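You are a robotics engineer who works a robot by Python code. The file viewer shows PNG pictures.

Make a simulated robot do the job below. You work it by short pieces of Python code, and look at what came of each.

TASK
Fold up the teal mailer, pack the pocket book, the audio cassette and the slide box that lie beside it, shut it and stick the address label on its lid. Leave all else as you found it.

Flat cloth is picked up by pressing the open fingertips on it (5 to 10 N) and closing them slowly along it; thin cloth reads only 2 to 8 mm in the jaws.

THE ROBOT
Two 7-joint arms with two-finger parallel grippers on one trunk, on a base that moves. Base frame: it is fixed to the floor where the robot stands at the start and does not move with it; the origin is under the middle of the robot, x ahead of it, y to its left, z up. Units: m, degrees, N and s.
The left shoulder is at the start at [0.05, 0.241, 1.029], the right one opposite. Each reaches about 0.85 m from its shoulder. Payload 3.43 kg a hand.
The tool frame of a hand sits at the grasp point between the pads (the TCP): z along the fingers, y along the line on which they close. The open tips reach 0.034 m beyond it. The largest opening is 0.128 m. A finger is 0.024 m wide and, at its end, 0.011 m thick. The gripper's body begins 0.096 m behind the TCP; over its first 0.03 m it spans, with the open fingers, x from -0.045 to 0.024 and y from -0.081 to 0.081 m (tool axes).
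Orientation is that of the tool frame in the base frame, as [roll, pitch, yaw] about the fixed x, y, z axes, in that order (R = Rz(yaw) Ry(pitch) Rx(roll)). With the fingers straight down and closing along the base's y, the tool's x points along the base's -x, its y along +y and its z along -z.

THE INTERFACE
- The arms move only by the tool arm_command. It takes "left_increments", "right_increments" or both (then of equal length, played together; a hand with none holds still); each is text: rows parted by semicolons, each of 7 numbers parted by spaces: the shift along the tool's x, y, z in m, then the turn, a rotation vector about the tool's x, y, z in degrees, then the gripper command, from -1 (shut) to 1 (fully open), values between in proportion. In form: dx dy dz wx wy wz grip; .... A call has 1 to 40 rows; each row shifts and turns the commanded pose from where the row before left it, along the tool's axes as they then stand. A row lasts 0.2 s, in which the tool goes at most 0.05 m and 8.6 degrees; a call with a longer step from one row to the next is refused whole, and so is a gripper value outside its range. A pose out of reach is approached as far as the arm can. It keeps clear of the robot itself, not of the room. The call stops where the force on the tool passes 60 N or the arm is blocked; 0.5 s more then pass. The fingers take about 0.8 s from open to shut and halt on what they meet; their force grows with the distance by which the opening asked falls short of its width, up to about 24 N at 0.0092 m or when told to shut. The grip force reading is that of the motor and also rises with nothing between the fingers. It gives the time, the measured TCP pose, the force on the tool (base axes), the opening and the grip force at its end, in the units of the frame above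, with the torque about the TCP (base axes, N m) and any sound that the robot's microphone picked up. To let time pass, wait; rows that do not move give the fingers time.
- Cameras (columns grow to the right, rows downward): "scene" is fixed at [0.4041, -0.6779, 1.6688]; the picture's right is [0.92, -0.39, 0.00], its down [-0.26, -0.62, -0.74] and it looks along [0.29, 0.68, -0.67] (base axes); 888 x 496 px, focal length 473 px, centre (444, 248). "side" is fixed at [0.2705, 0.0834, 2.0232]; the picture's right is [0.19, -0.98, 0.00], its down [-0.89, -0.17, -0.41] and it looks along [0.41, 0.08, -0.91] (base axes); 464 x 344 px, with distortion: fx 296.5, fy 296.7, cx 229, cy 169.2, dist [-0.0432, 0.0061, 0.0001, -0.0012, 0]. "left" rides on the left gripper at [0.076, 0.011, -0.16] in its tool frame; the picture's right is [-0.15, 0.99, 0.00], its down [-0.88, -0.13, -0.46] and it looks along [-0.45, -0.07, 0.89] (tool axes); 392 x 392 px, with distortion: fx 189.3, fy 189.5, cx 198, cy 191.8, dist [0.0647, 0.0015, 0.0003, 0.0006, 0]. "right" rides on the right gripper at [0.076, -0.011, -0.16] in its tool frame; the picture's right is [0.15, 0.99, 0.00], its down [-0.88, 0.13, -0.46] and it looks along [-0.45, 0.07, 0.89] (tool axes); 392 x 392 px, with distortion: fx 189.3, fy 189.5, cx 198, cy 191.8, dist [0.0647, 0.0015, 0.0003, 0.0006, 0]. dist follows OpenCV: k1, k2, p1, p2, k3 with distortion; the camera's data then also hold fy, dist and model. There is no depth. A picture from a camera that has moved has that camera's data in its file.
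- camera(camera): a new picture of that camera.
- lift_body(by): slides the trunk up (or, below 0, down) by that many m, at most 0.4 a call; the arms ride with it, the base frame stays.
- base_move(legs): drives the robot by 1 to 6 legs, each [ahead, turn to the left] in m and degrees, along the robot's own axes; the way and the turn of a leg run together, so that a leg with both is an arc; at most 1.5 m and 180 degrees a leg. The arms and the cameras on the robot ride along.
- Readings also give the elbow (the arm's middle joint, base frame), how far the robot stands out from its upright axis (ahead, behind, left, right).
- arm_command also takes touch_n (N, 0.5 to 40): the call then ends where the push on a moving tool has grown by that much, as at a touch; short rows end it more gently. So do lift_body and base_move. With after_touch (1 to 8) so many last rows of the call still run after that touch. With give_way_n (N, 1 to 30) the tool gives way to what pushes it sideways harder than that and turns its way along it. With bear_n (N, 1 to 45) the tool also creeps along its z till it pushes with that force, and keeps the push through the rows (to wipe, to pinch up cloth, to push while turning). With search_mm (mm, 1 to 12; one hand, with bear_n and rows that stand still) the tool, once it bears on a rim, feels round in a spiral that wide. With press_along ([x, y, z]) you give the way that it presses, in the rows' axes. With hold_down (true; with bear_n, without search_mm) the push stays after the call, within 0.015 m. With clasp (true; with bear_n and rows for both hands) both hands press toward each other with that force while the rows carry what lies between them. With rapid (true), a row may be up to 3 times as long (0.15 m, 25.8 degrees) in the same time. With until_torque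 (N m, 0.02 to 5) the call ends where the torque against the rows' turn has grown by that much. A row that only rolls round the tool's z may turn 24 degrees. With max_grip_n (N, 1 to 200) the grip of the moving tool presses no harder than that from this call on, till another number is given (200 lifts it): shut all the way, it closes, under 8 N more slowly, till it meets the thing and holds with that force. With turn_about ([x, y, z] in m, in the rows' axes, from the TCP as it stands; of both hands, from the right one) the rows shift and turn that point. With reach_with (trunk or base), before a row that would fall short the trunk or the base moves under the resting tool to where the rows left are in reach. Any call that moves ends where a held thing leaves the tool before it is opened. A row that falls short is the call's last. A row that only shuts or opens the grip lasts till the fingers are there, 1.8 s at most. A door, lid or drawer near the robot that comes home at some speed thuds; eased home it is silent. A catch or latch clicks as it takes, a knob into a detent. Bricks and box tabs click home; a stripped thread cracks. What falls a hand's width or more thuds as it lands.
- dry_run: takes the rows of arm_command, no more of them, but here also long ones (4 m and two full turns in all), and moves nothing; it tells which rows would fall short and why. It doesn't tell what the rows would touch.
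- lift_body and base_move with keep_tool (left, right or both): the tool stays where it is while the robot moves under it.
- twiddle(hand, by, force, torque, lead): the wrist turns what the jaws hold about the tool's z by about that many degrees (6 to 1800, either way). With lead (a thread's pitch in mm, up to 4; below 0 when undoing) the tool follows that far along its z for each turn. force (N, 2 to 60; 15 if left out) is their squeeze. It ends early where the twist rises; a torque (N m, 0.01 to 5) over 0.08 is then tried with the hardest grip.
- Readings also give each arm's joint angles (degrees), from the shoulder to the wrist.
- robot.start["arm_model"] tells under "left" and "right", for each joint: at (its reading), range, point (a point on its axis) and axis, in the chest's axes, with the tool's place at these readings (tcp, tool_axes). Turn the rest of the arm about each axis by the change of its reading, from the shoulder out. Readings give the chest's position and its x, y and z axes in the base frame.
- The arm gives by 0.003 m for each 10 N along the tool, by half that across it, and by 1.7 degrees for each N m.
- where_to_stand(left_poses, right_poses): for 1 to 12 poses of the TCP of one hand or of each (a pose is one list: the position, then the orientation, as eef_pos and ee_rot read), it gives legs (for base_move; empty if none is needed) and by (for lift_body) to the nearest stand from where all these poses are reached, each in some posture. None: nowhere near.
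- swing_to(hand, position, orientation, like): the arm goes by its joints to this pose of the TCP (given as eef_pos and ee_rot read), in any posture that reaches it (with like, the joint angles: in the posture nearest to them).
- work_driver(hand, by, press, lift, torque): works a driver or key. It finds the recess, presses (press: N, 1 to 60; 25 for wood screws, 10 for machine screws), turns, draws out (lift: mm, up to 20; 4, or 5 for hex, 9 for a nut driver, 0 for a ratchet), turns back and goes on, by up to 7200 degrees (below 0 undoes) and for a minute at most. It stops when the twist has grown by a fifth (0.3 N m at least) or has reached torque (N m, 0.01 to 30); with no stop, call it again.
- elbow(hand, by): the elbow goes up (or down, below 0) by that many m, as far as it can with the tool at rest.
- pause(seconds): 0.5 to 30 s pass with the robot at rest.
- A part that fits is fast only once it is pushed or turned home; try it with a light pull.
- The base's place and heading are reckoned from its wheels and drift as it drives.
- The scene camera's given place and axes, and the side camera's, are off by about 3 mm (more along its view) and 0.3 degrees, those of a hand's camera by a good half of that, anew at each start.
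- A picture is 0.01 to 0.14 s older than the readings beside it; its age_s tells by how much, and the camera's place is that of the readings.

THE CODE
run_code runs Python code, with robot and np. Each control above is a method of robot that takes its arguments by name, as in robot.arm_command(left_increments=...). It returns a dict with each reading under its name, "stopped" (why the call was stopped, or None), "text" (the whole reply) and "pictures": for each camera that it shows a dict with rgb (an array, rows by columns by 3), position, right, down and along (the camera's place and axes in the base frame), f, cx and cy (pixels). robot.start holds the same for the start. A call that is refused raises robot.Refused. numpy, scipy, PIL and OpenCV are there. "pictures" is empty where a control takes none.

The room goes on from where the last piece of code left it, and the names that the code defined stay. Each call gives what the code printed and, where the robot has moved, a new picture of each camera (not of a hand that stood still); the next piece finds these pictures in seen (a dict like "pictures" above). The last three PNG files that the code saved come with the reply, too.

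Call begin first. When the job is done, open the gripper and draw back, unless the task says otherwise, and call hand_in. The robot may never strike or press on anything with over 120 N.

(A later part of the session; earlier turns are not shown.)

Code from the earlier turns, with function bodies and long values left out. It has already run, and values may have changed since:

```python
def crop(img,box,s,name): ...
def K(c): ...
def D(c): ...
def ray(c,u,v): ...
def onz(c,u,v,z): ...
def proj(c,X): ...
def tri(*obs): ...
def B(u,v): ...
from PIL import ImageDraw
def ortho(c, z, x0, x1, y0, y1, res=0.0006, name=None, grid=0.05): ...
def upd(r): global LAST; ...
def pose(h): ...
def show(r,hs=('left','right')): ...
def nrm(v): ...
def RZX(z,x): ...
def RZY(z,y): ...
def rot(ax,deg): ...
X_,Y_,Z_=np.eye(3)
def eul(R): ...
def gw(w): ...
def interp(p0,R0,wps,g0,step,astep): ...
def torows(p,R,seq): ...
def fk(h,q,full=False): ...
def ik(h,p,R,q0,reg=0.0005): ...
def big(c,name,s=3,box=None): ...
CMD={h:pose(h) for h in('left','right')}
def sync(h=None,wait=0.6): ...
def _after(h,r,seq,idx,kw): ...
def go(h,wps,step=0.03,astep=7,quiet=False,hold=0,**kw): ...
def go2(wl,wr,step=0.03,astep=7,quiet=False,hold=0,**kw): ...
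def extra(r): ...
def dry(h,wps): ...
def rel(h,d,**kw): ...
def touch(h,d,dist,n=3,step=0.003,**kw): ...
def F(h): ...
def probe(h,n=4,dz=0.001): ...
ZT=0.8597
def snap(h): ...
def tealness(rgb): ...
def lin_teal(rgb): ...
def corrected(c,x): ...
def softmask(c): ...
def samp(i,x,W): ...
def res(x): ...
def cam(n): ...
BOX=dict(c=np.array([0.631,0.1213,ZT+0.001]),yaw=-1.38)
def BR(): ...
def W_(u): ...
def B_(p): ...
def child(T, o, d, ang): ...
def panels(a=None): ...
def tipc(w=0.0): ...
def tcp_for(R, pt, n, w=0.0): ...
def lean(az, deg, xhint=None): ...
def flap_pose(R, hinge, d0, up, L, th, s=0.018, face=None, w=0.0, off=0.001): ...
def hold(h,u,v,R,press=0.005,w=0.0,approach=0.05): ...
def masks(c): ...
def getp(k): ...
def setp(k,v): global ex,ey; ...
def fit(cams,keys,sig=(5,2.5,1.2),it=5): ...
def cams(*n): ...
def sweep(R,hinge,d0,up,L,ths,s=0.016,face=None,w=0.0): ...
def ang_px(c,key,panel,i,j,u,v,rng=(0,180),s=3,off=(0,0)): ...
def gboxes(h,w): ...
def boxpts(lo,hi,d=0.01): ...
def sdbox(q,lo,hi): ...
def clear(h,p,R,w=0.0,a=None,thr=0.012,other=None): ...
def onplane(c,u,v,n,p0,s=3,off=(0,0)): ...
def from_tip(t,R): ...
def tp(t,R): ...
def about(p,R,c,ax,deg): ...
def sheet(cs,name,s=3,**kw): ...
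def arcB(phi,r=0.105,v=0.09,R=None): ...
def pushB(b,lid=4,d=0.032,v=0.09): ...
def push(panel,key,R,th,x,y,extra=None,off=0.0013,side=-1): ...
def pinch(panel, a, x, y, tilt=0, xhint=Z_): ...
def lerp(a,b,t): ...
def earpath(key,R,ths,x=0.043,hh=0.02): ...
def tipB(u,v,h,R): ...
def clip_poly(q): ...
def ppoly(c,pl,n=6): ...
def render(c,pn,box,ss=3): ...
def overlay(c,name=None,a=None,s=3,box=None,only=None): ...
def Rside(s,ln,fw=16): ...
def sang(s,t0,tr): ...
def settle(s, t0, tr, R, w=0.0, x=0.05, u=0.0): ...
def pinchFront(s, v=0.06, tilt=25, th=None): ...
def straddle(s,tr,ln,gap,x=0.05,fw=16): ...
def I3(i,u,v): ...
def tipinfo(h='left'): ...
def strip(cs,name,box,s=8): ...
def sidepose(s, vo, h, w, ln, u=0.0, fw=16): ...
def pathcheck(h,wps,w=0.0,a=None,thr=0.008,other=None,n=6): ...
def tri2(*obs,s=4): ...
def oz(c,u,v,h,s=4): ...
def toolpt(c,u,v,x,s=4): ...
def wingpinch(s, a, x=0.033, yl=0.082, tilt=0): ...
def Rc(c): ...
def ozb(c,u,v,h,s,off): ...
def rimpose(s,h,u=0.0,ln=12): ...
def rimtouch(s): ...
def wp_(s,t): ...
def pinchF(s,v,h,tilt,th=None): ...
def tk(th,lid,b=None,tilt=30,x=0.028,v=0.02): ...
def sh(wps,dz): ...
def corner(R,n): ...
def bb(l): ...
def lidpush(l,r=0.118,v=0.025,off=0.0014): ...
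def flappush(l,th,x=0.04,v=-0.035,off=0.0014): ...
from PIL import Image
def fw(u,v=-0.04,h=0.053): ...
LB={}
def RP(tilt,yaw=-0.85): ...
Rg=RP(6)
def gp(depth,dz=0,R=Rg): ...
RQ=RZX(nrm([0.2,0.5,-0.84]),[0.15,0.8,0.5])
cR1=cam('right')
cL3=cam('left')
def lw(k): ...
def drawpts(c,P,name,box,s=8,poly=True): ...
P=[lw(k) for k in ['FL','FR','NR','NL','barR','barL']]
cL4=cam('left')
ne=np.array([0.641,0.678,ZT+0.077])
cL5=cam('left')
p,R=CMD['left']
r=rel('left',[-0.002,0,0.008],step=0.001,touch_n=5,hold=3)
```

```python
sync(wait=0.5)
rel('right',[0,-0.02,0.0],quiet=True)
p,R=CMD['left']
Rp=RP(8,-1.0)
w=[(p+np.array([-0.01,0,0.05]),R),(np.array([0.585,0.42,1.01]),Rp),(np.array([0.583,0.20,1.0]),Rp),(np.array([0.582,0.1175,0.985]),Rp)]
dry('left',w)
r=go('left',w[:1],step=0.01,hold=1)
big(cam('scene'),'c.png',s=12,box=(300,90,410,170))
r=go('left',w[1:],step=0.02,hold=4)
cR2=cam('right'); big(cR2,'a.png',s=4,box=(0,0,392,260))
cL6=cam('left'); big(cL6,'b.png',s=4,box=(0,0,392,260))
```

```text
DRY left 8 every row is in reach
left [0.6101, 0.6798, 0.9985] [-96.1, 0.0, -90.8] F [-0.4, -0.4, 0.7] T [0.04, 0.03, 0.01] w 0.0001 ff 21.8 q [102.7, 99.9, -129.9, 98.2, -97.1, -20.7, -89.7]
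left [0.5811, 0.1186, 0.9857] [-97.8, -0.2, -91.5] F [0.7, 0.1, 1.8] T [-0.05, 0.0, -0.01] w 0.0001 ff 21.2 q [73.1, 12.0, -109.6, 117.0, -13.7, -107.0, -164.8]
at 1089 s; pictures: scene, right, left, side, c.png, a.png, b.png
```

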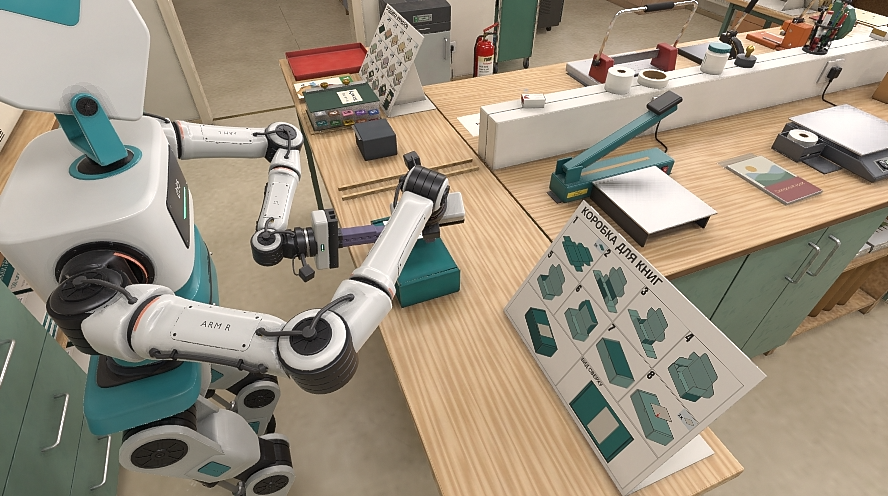

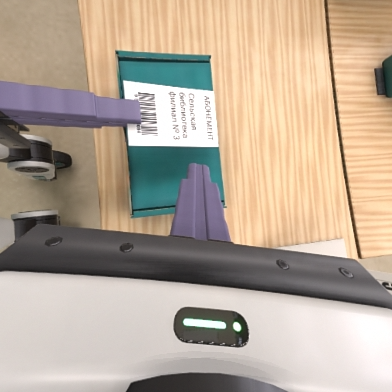

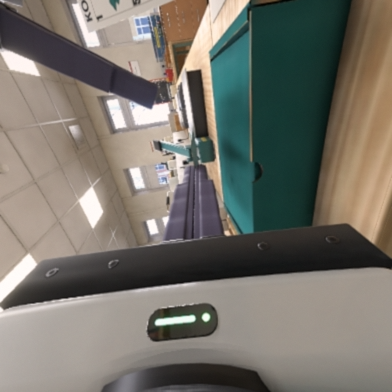

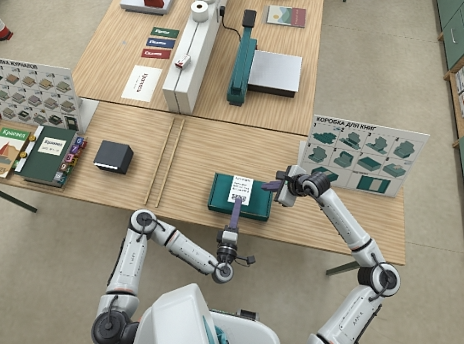

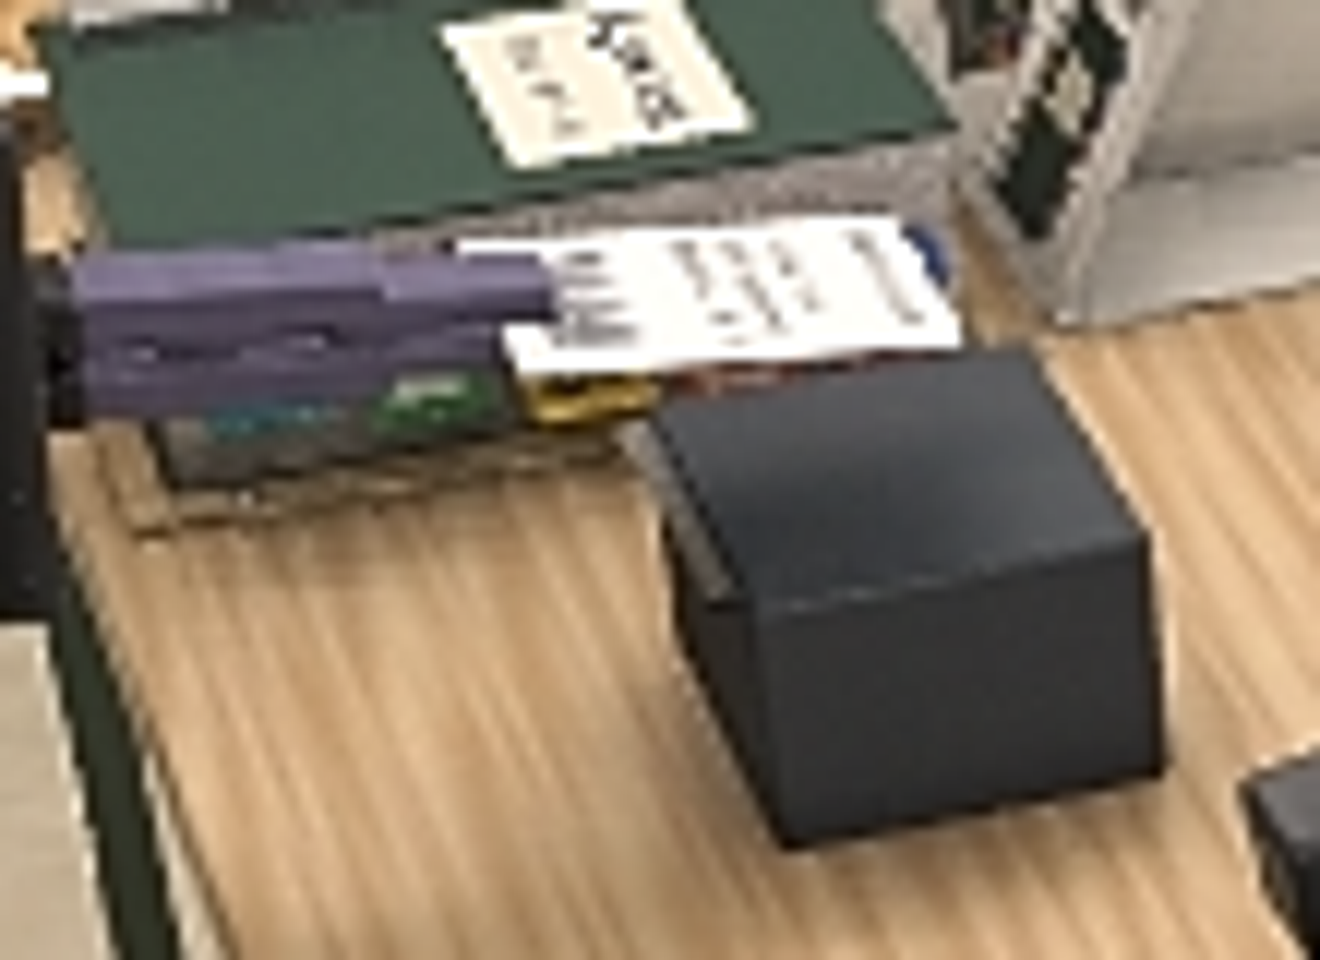

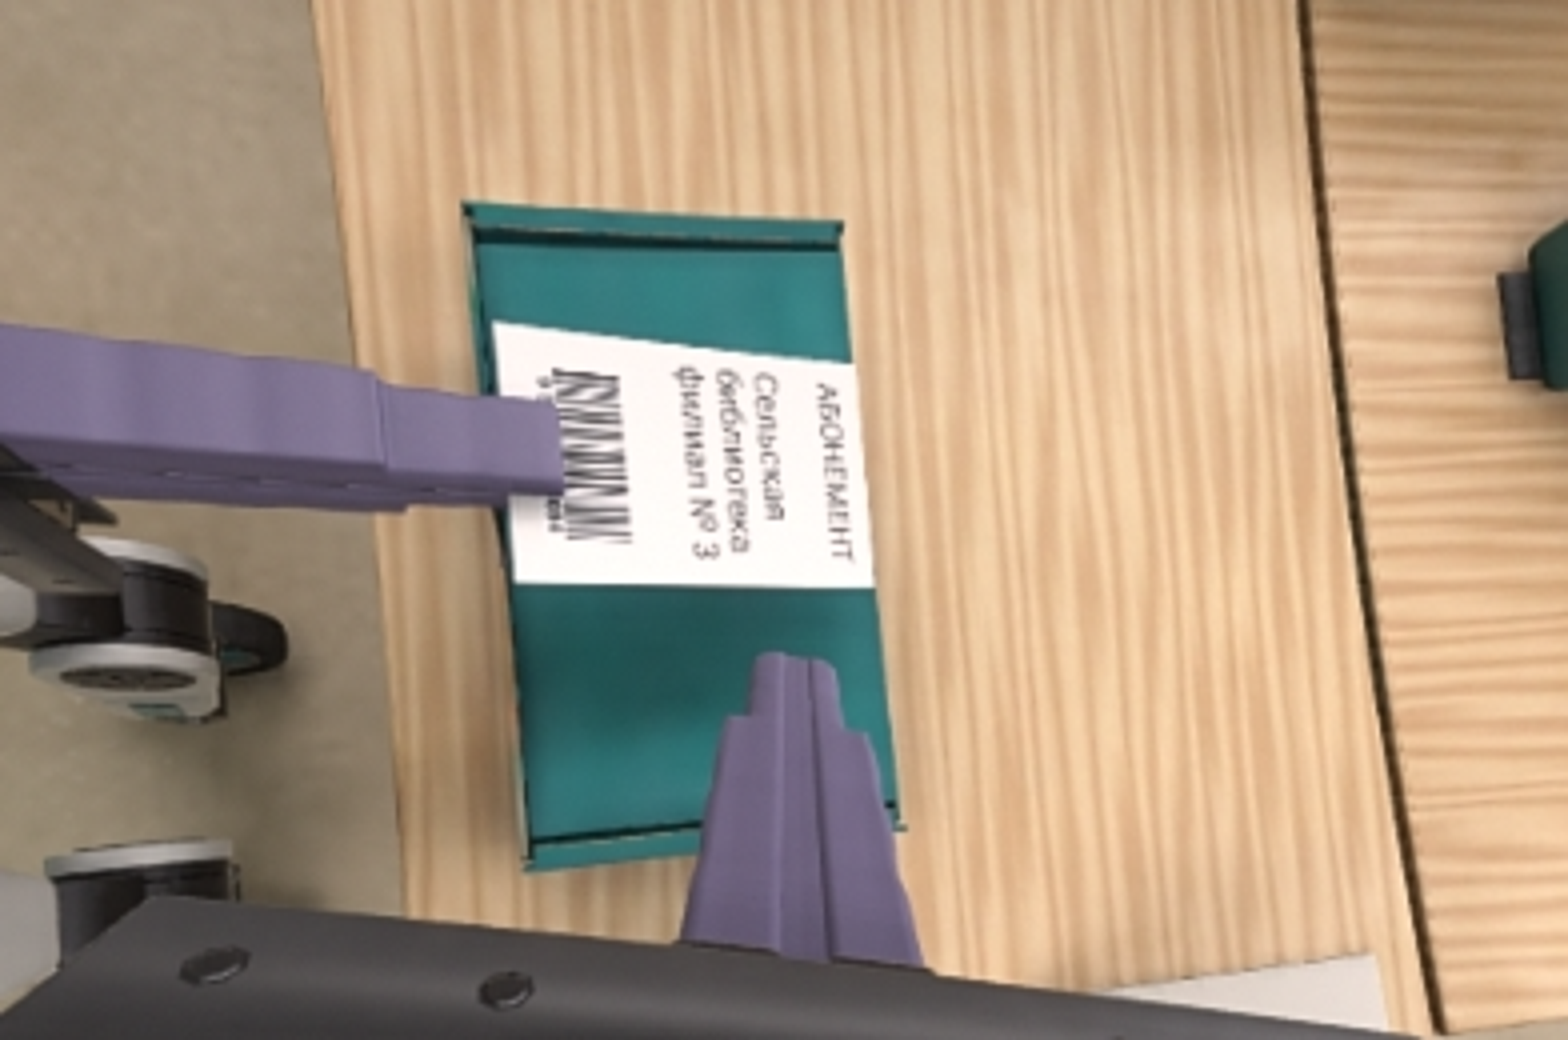

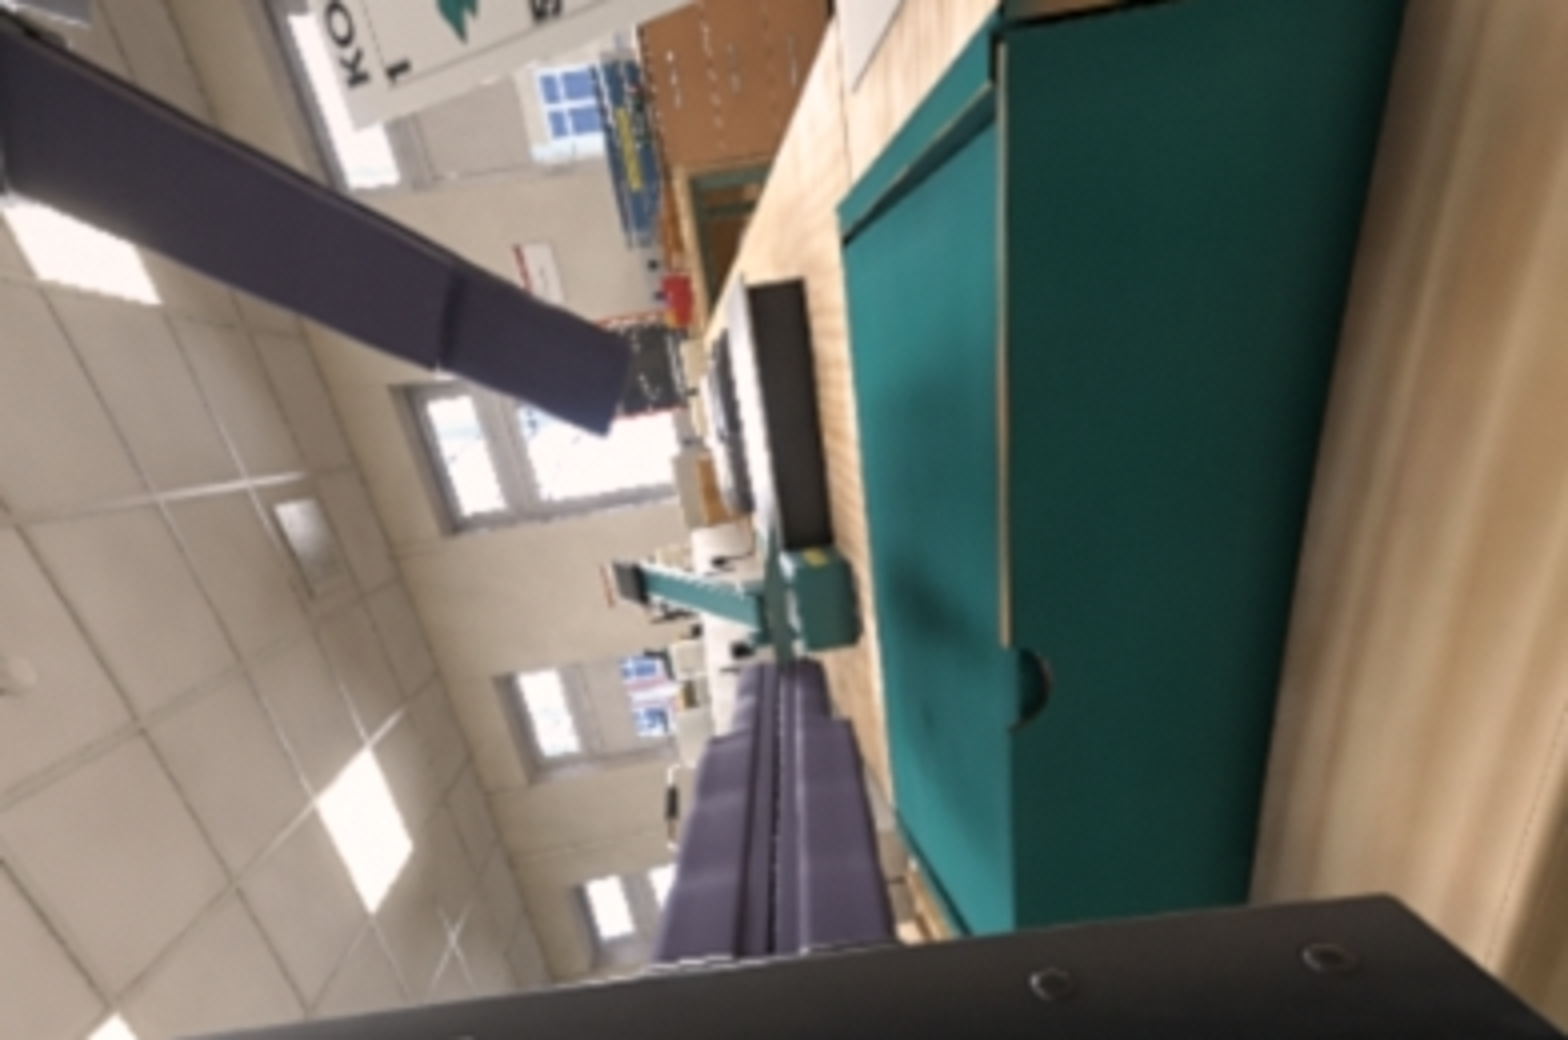

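```python
sync(wait=0.5)
p,R=pose('left')
def onplane(c,u,v,p0,n,s=4):
    o,d=ray(c,u/s-0.5,v/s-0.5); return o+d*((p0-o)@n)/(d@n)
LT_={}
for k,uv in dict(NL=(492,322),FL=(854,364),FR=(874,587),NR=(516,582)).items():
    q=onplane(cR2,*uv,p,R[:,1]); LT_[k]=R.T@(q-p); print(k,np.round(q,4),np.round(LT_[k]*1000,1))
cs=[oz(cR2,*uv,0.071) for uv in ((463,202),(843,221),(906,829),(524,871))]
cs=np.array(cs); print(cs, cs.mean(0))
d=(cs[0]+cs[1]-cs[2]-cs[3]); print('yaw',np.degrees(np.arctan2(d[1],d[0]))-90); d=(cs[1]+cs[2]-cs[0]-cs[3]); print('yaw',np.degrees(np.arctan2(d[1],d[0])))
d=(LT_['FL']+LT_['FR']-LT_['NL']-LT_['NR']); print('label yaw in tool',np.degrees(np.arctan2(-d[0],d[2])))
for j in robot.start['arm_model']['left']['joints'] if 'joints' in robot.start['arm_model']['left'] else []: print(j['range'])
Rq=RP(5.5,-1.0)
dry('left',[(np.array([0.582,0.1175,0.943]),Rq),(np.array([0.54,0.1175,0.945]),Rq),(np.array([0.54,0.25,1.0]),Rq)])
```

```text
NL [0.5996 0.1585 0.9833] [-40.4  -0.   17.5]
FL [0.7123 0.1552 0.9678] [-40.1  -0.  131.3]
FR [0.7096 0.0789 0.9682] [ 36.2  -0.  130.6]
NR [0.5976 0.0827 0.9835] [35.5 -0.  17.5]
[[ 0.5882  0.2354  0.9307]
 [ 0.7273  0.2335  0.9307]
 [ 0.7223 -0.0046  0.9307]
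 [ 0.5826 -0.0018  0.9307]] [0.6551 0.1156 0.9307]
yaw -1.2775817453613598
yaw -0.9657986302792583
label yaw in tool -0.2645701008725239
DRY left 4 every row is in reach
at 1090 s; pictures: scene, side
```

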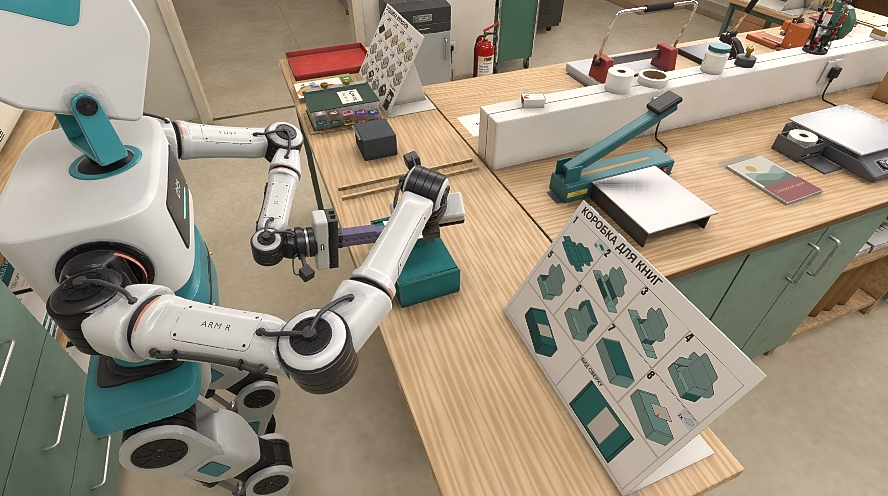

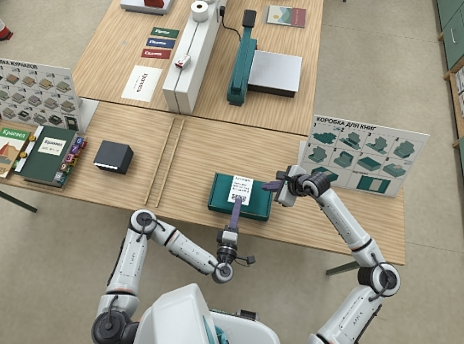

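```python
BOX['c']=np.array([0.6555,0.1158,0.8607]); BOX['yaw']=-1.1
eu=rot(Z_,-1.1)@np.array([1.,0,0]); ev=rot(Z_,-1.1)@np.array([0,1.,0])
fe=np.array([-0.002,0,0.131])
def lp(h,tilt=6.5,du=0,dv=0):
    R=RP(tilt,-0.85); t=np.array([0.6555,0.1158,ZT+h])+eu*(0.0567+du)+ev*dv
    return (t-R@fe,R)
r=go('left',[lp(0.079)],step=0.006,hold=4,touch_n=3)
p,R=pose('left'); print('far edge',np.round(B_(p+R@fe)*1000,1),'near',np.round(B_(p+R@np.array([-0.0024,0,0.0175]))*1000,1))
cR3=cam('right'); ortho(cR3,ZT+0.075,0.57,0.74,-0.02,0.25,res=0.00018,name='a.png',grid=0)
big(cam('left'),'b.png',s=6,box=(130,40,330,240))
```

```text
left [0.5809, 0.1149, 0.9542] [-96.8, 0.0, -90.7] F [-0.1, 0.1, -0.9] T [0.04, -0.02, -0.02] w 0.0001 ff 21.3 q [69.8, 9.9, -113.0, 111.9, -17.3, -106.8, -161.7]
far edge [55.5  0.6 78. ] near [-57.2   0.2  91.4]
at 1092 s; pictures: scene, left, side, a.png, b.png
```

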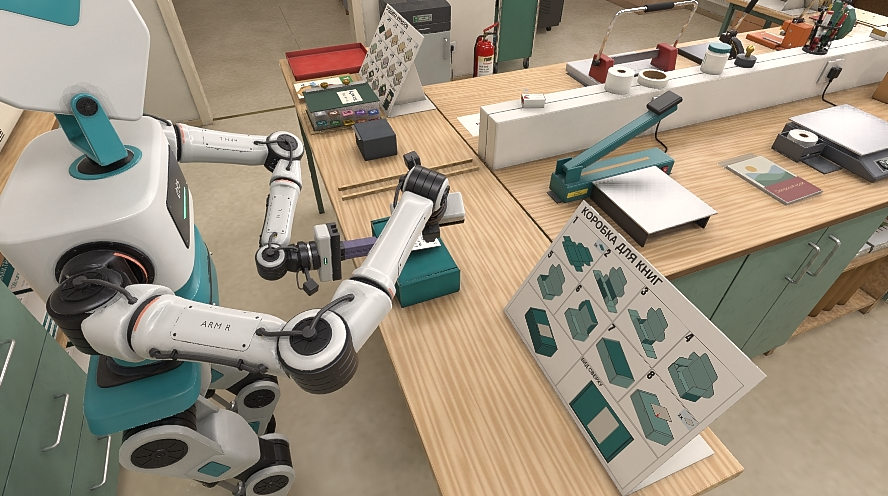

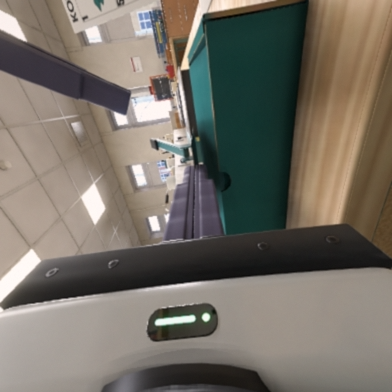

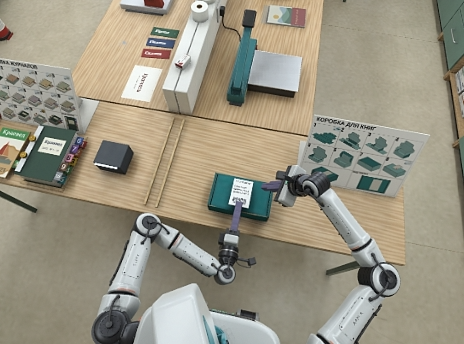

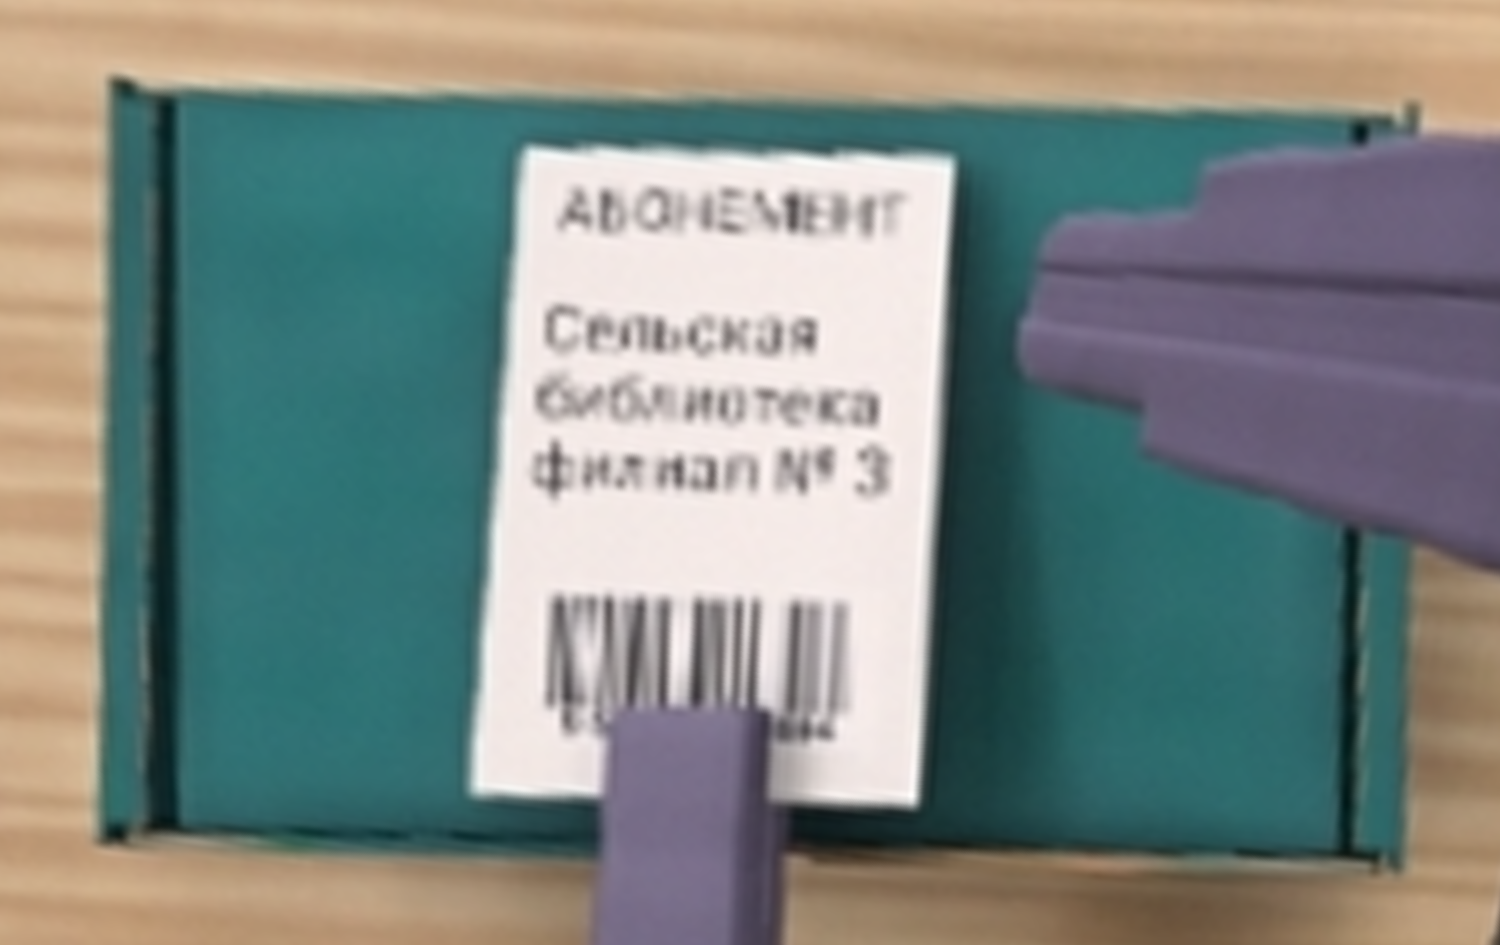

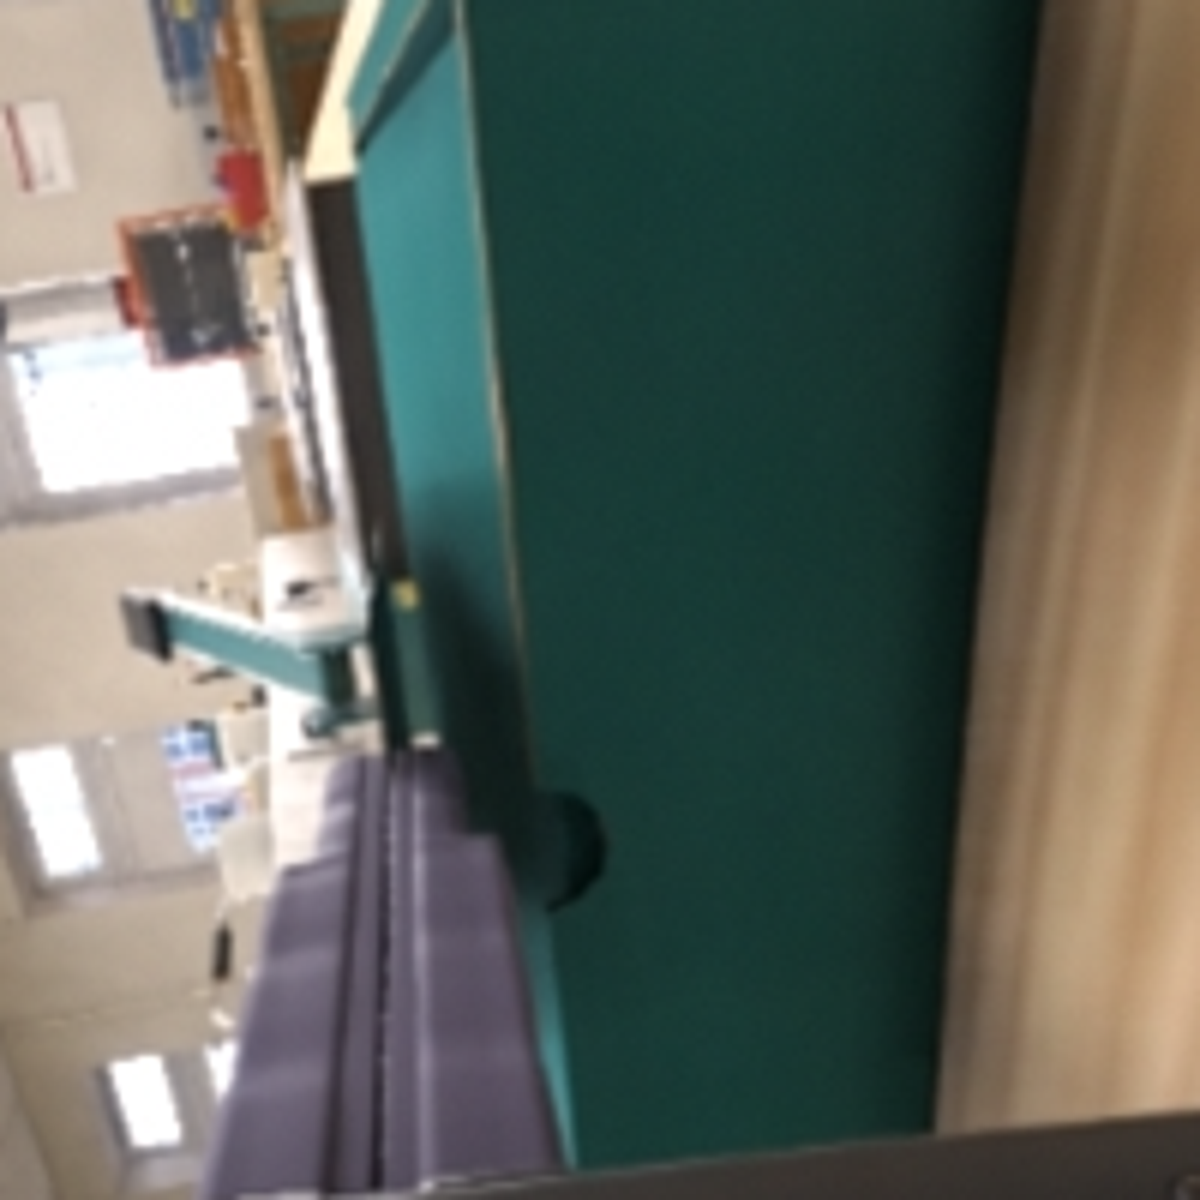

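```python
for h in [0.074,0.0725,0.071,0.0695,0.068]:
    r=go('left',[lp(h,du=0.001)],step=0.002,hold=4,quiet=True)
    p,R=pose('left'); print(h,'far edge',np.round(B_(p+R@fe)*1000,1),r['left_force'],r['left_torque'])
    if r['left_torque'][1]<-0.09 or r['left_force'][2]>3: break
cR4=cam('right'); ortho(cR4,ZT+0.071,0.57,0.74,-0.02,0.25,res=0.00018,name='a.png',grid=0)
big(cam('left'),'b.png',s=6,box=(130,40,330,240))
```

```text
0.074 far edge [57.9 -0.1 74.6] [-0.7, -0.8, 0.4] [-0.02, -0.01, 0.01]
0.0725 far edge [57.3  0.  72. ] [-0.4, -0.5, -0.6] [0.01, 0.0, 0.0]
0.071 far edge [58.6  1.2 70.8] [0.6, 0.9, 0.4] [0.0, -0.04, 0.06]
0.0695 far edge [58.7 -0.4 70.4] [0.7, 0.2, 1.5] [0.02, -0.13, 0.0]
at 1097 s; pictures: scene, left, side, a.png, b.png
```

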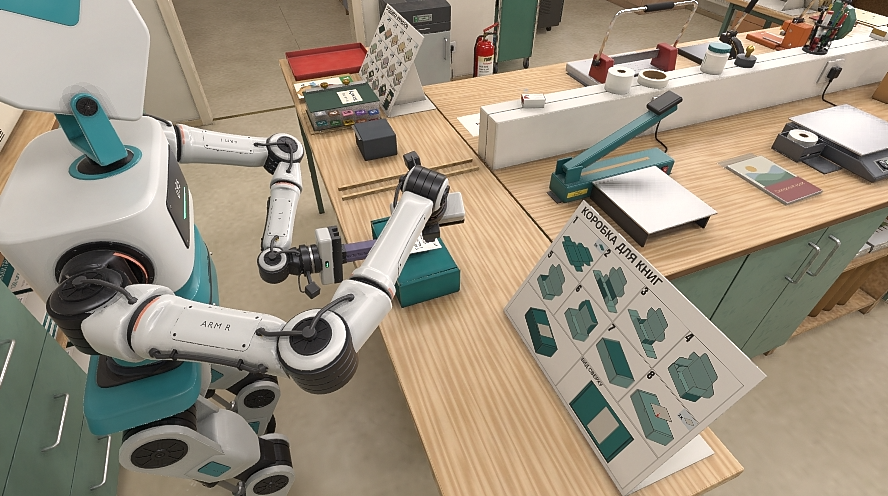

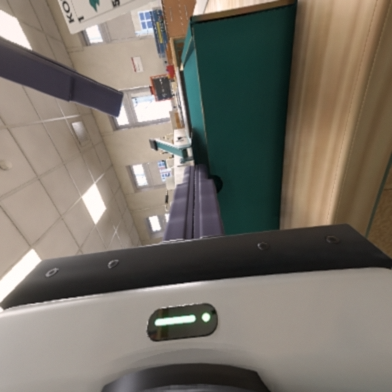

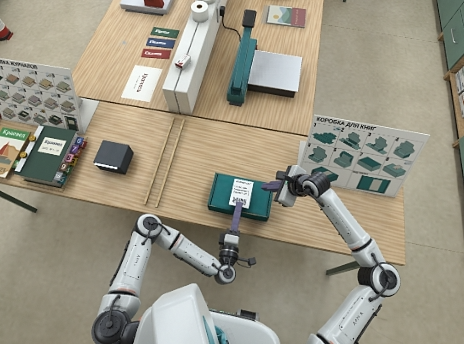

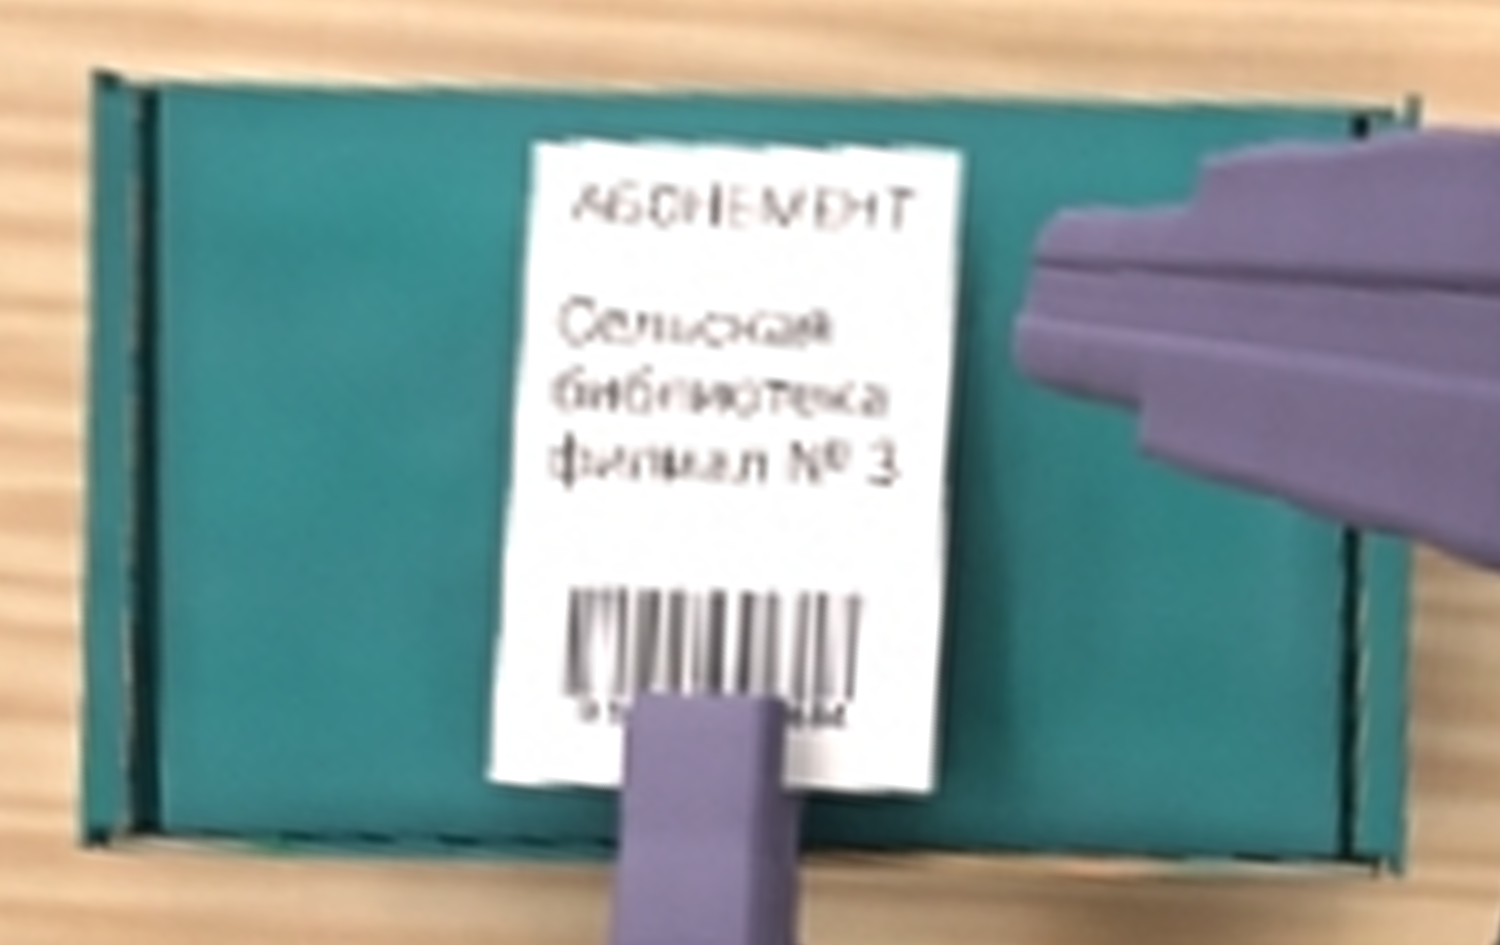

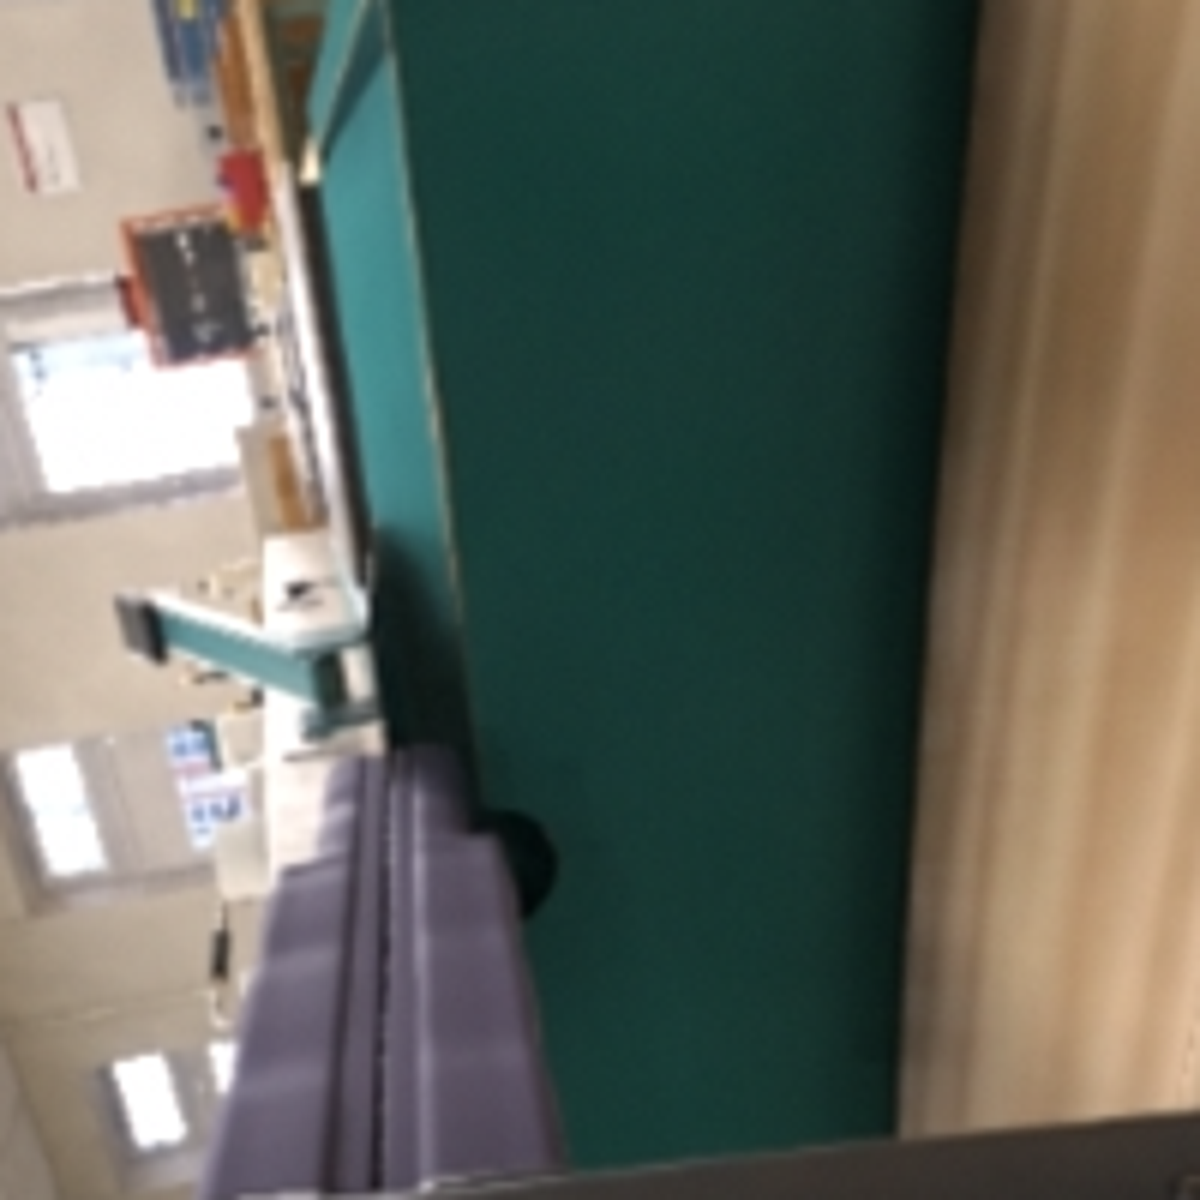

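```python
sync('right',0.5)
cQ=np.array([-0.012,-0.011,0.034]); print(RQ, (RQ@cQ))
def rp(u,v,h): return (W_([u,v,h])-RQ@cQ,RQ)
r=go('right',[rp(0.046,0,0.10),rp(0.046,0,0.078)],step=0.015,hold=3,touch_n=4)
for h in np.arange(0.075,0.066,-0.001):
    r=go('right',[rp(0.046,0,h)],step=0.002,hold=4,quiet=True)
    p,R=pose('right'); print(round(h,4),np.round(B_(p+R@cQ)*1000,1),r['right_force'],r['right_torque'],r['left_force'],r['left_torque'])
    if r['right_force'][2]>2.5: break
big(cam('right'),'a.png',s=6,box=(70,60,300,250))
```

```text
[[ 0.1549  0.9674  0.2004]
 [ 0.8323 -0.2371  0.5011]
 [ 0.5323  0.0892 -0.8419]] [-0.0057  0.0097 -0.036 ]
right [0.707, 0.1072, 0.9753] [174.0, -32.1, 79.6] F [-0.2, 0.5, 0.2] T [0.03, 0.0, 0.0] w 0.0001 ff 18.8 q [84.3, 20.4, -81.7, 67.3, -84.3, 63.6, -34.1]
0.075 [46.3  1.8 74.5] [-1.2, -0.7, 0.6] [0.01, -0.02, 0.01] [0.1, 0.1, 1.2] [0.02, -0.16, -0.03]
0.074 [45.7  1.7 73.4] [0.4, 0.3, 0.4] [-0.04, 0.01, 0.04] [-0.3, 0.1, 0.7] [-0.01, -0.17, -0.01]
0.073 [45.7  1.7 73.5] [0.0, -0.1, -0.1] [-0.01, -0.02, -0.03] [0.0, -0.6, 1.1] [0.06, -0.14, 0.04]
0.072 [46.7 -0.2 72.8] [0.2, -0.6, 1.2] [-0.01, 0.02, 0.02] [-0.5, 0.0, 0.8] [0.01, -0.15, -0.01]
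0.071 [45.9  0.7 72.5] [1.4, -1.8, 3.1] [-0.05, -0.07, -0.03] [-0.1, 1.3, 0.6] [0.0, -0.16, 0.01]
at 1109 s; pictures: scene, right, side, a.png
```

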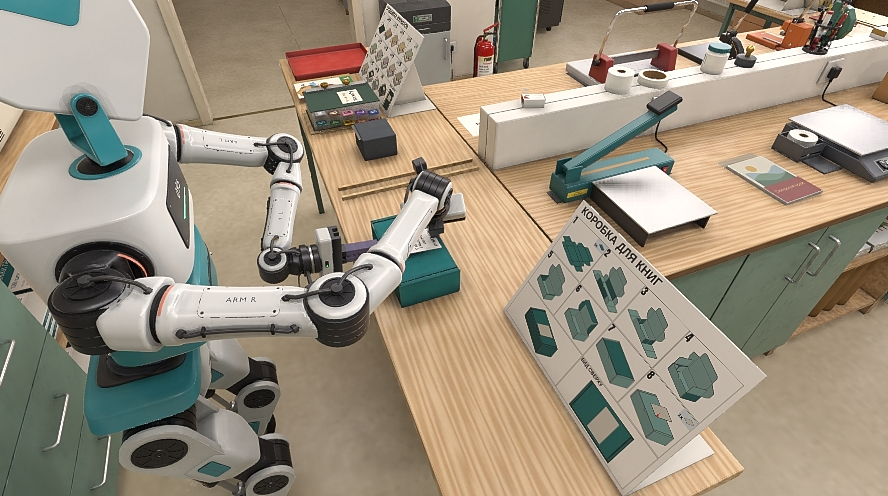

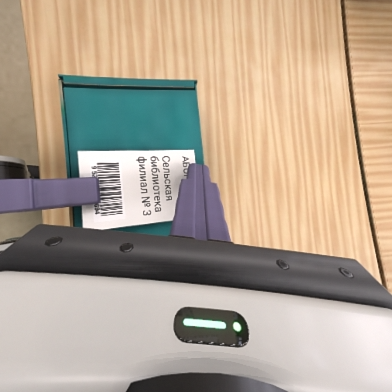

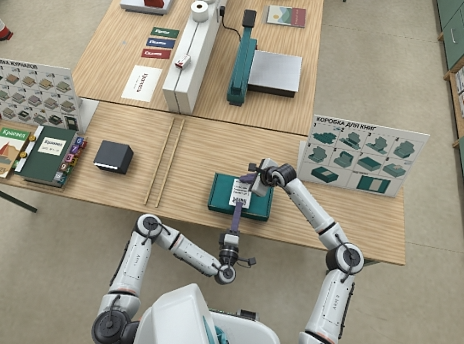

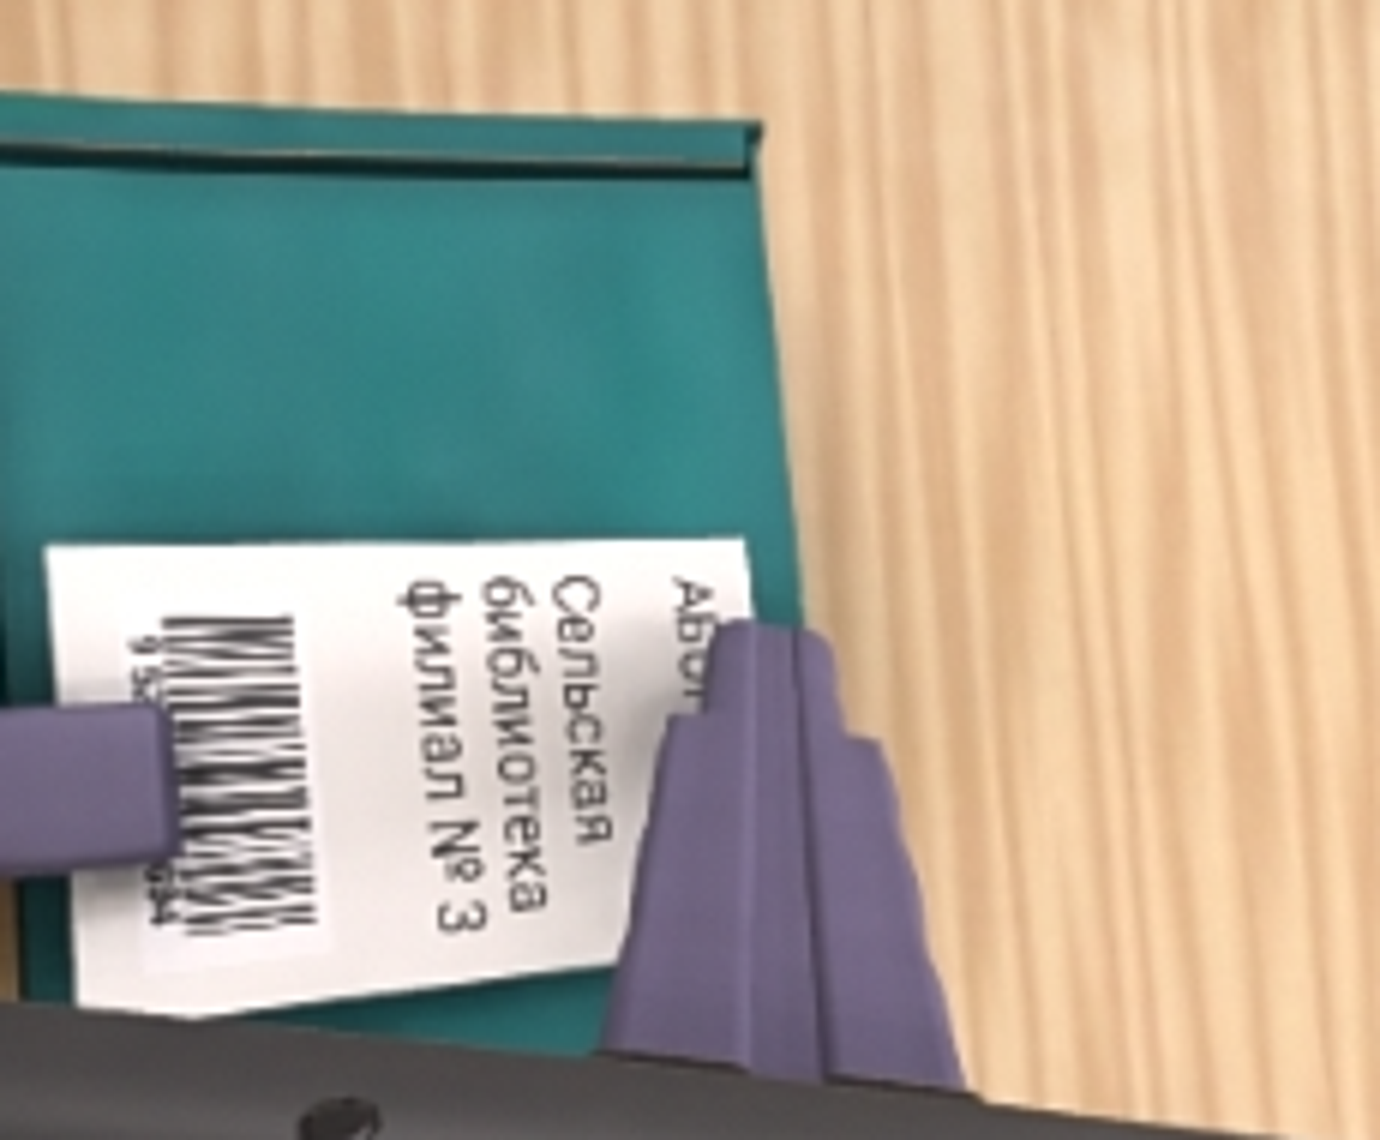

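```python
p,R=CMD['left']
g=gw(0.006)
r=go('left',[(p+np.array([0,0,0.002]),R,g)],hold=5,quiet=True); print(r['left_gripper_width'],r['left_force'],r['right_force'])
r=go('left',[(p+np.array([0,0,0.002])-eu*0.024,R,g)],step=0.002,hold=3,quiet=True); print(r['left_force'],r['right_force'])
r=go('left',[(p+np.array([0,0,0.012])-eu*0.04,R,g)],step=0.006,hold=3)
big(cam('right'),'a.png',s=6,box=(30,60,260,250))
big(cam('left'),'b.png',s=6,box=(130,40,330,240))
```

```text
0.0057 [-0.7, 0.2, 0.2] [0.4, 0.3, 1.2]
[2.1, -0.5, 2.7] [-0.1, -0.8, 0.1]
left [0.5416, 0.1154, 0.9574] [-96.4, 0.0, -90.6] F [0.0, 0.0, 0.0] T [0.02, -0.04, -0.02] w 0.0059 ff 0.1 q [68.1, 8.0, -114.8, 116.7, -19.5, -114.3, -162.7]
at 1115 s; pictures: scene, left, side, a.png, b.png
```

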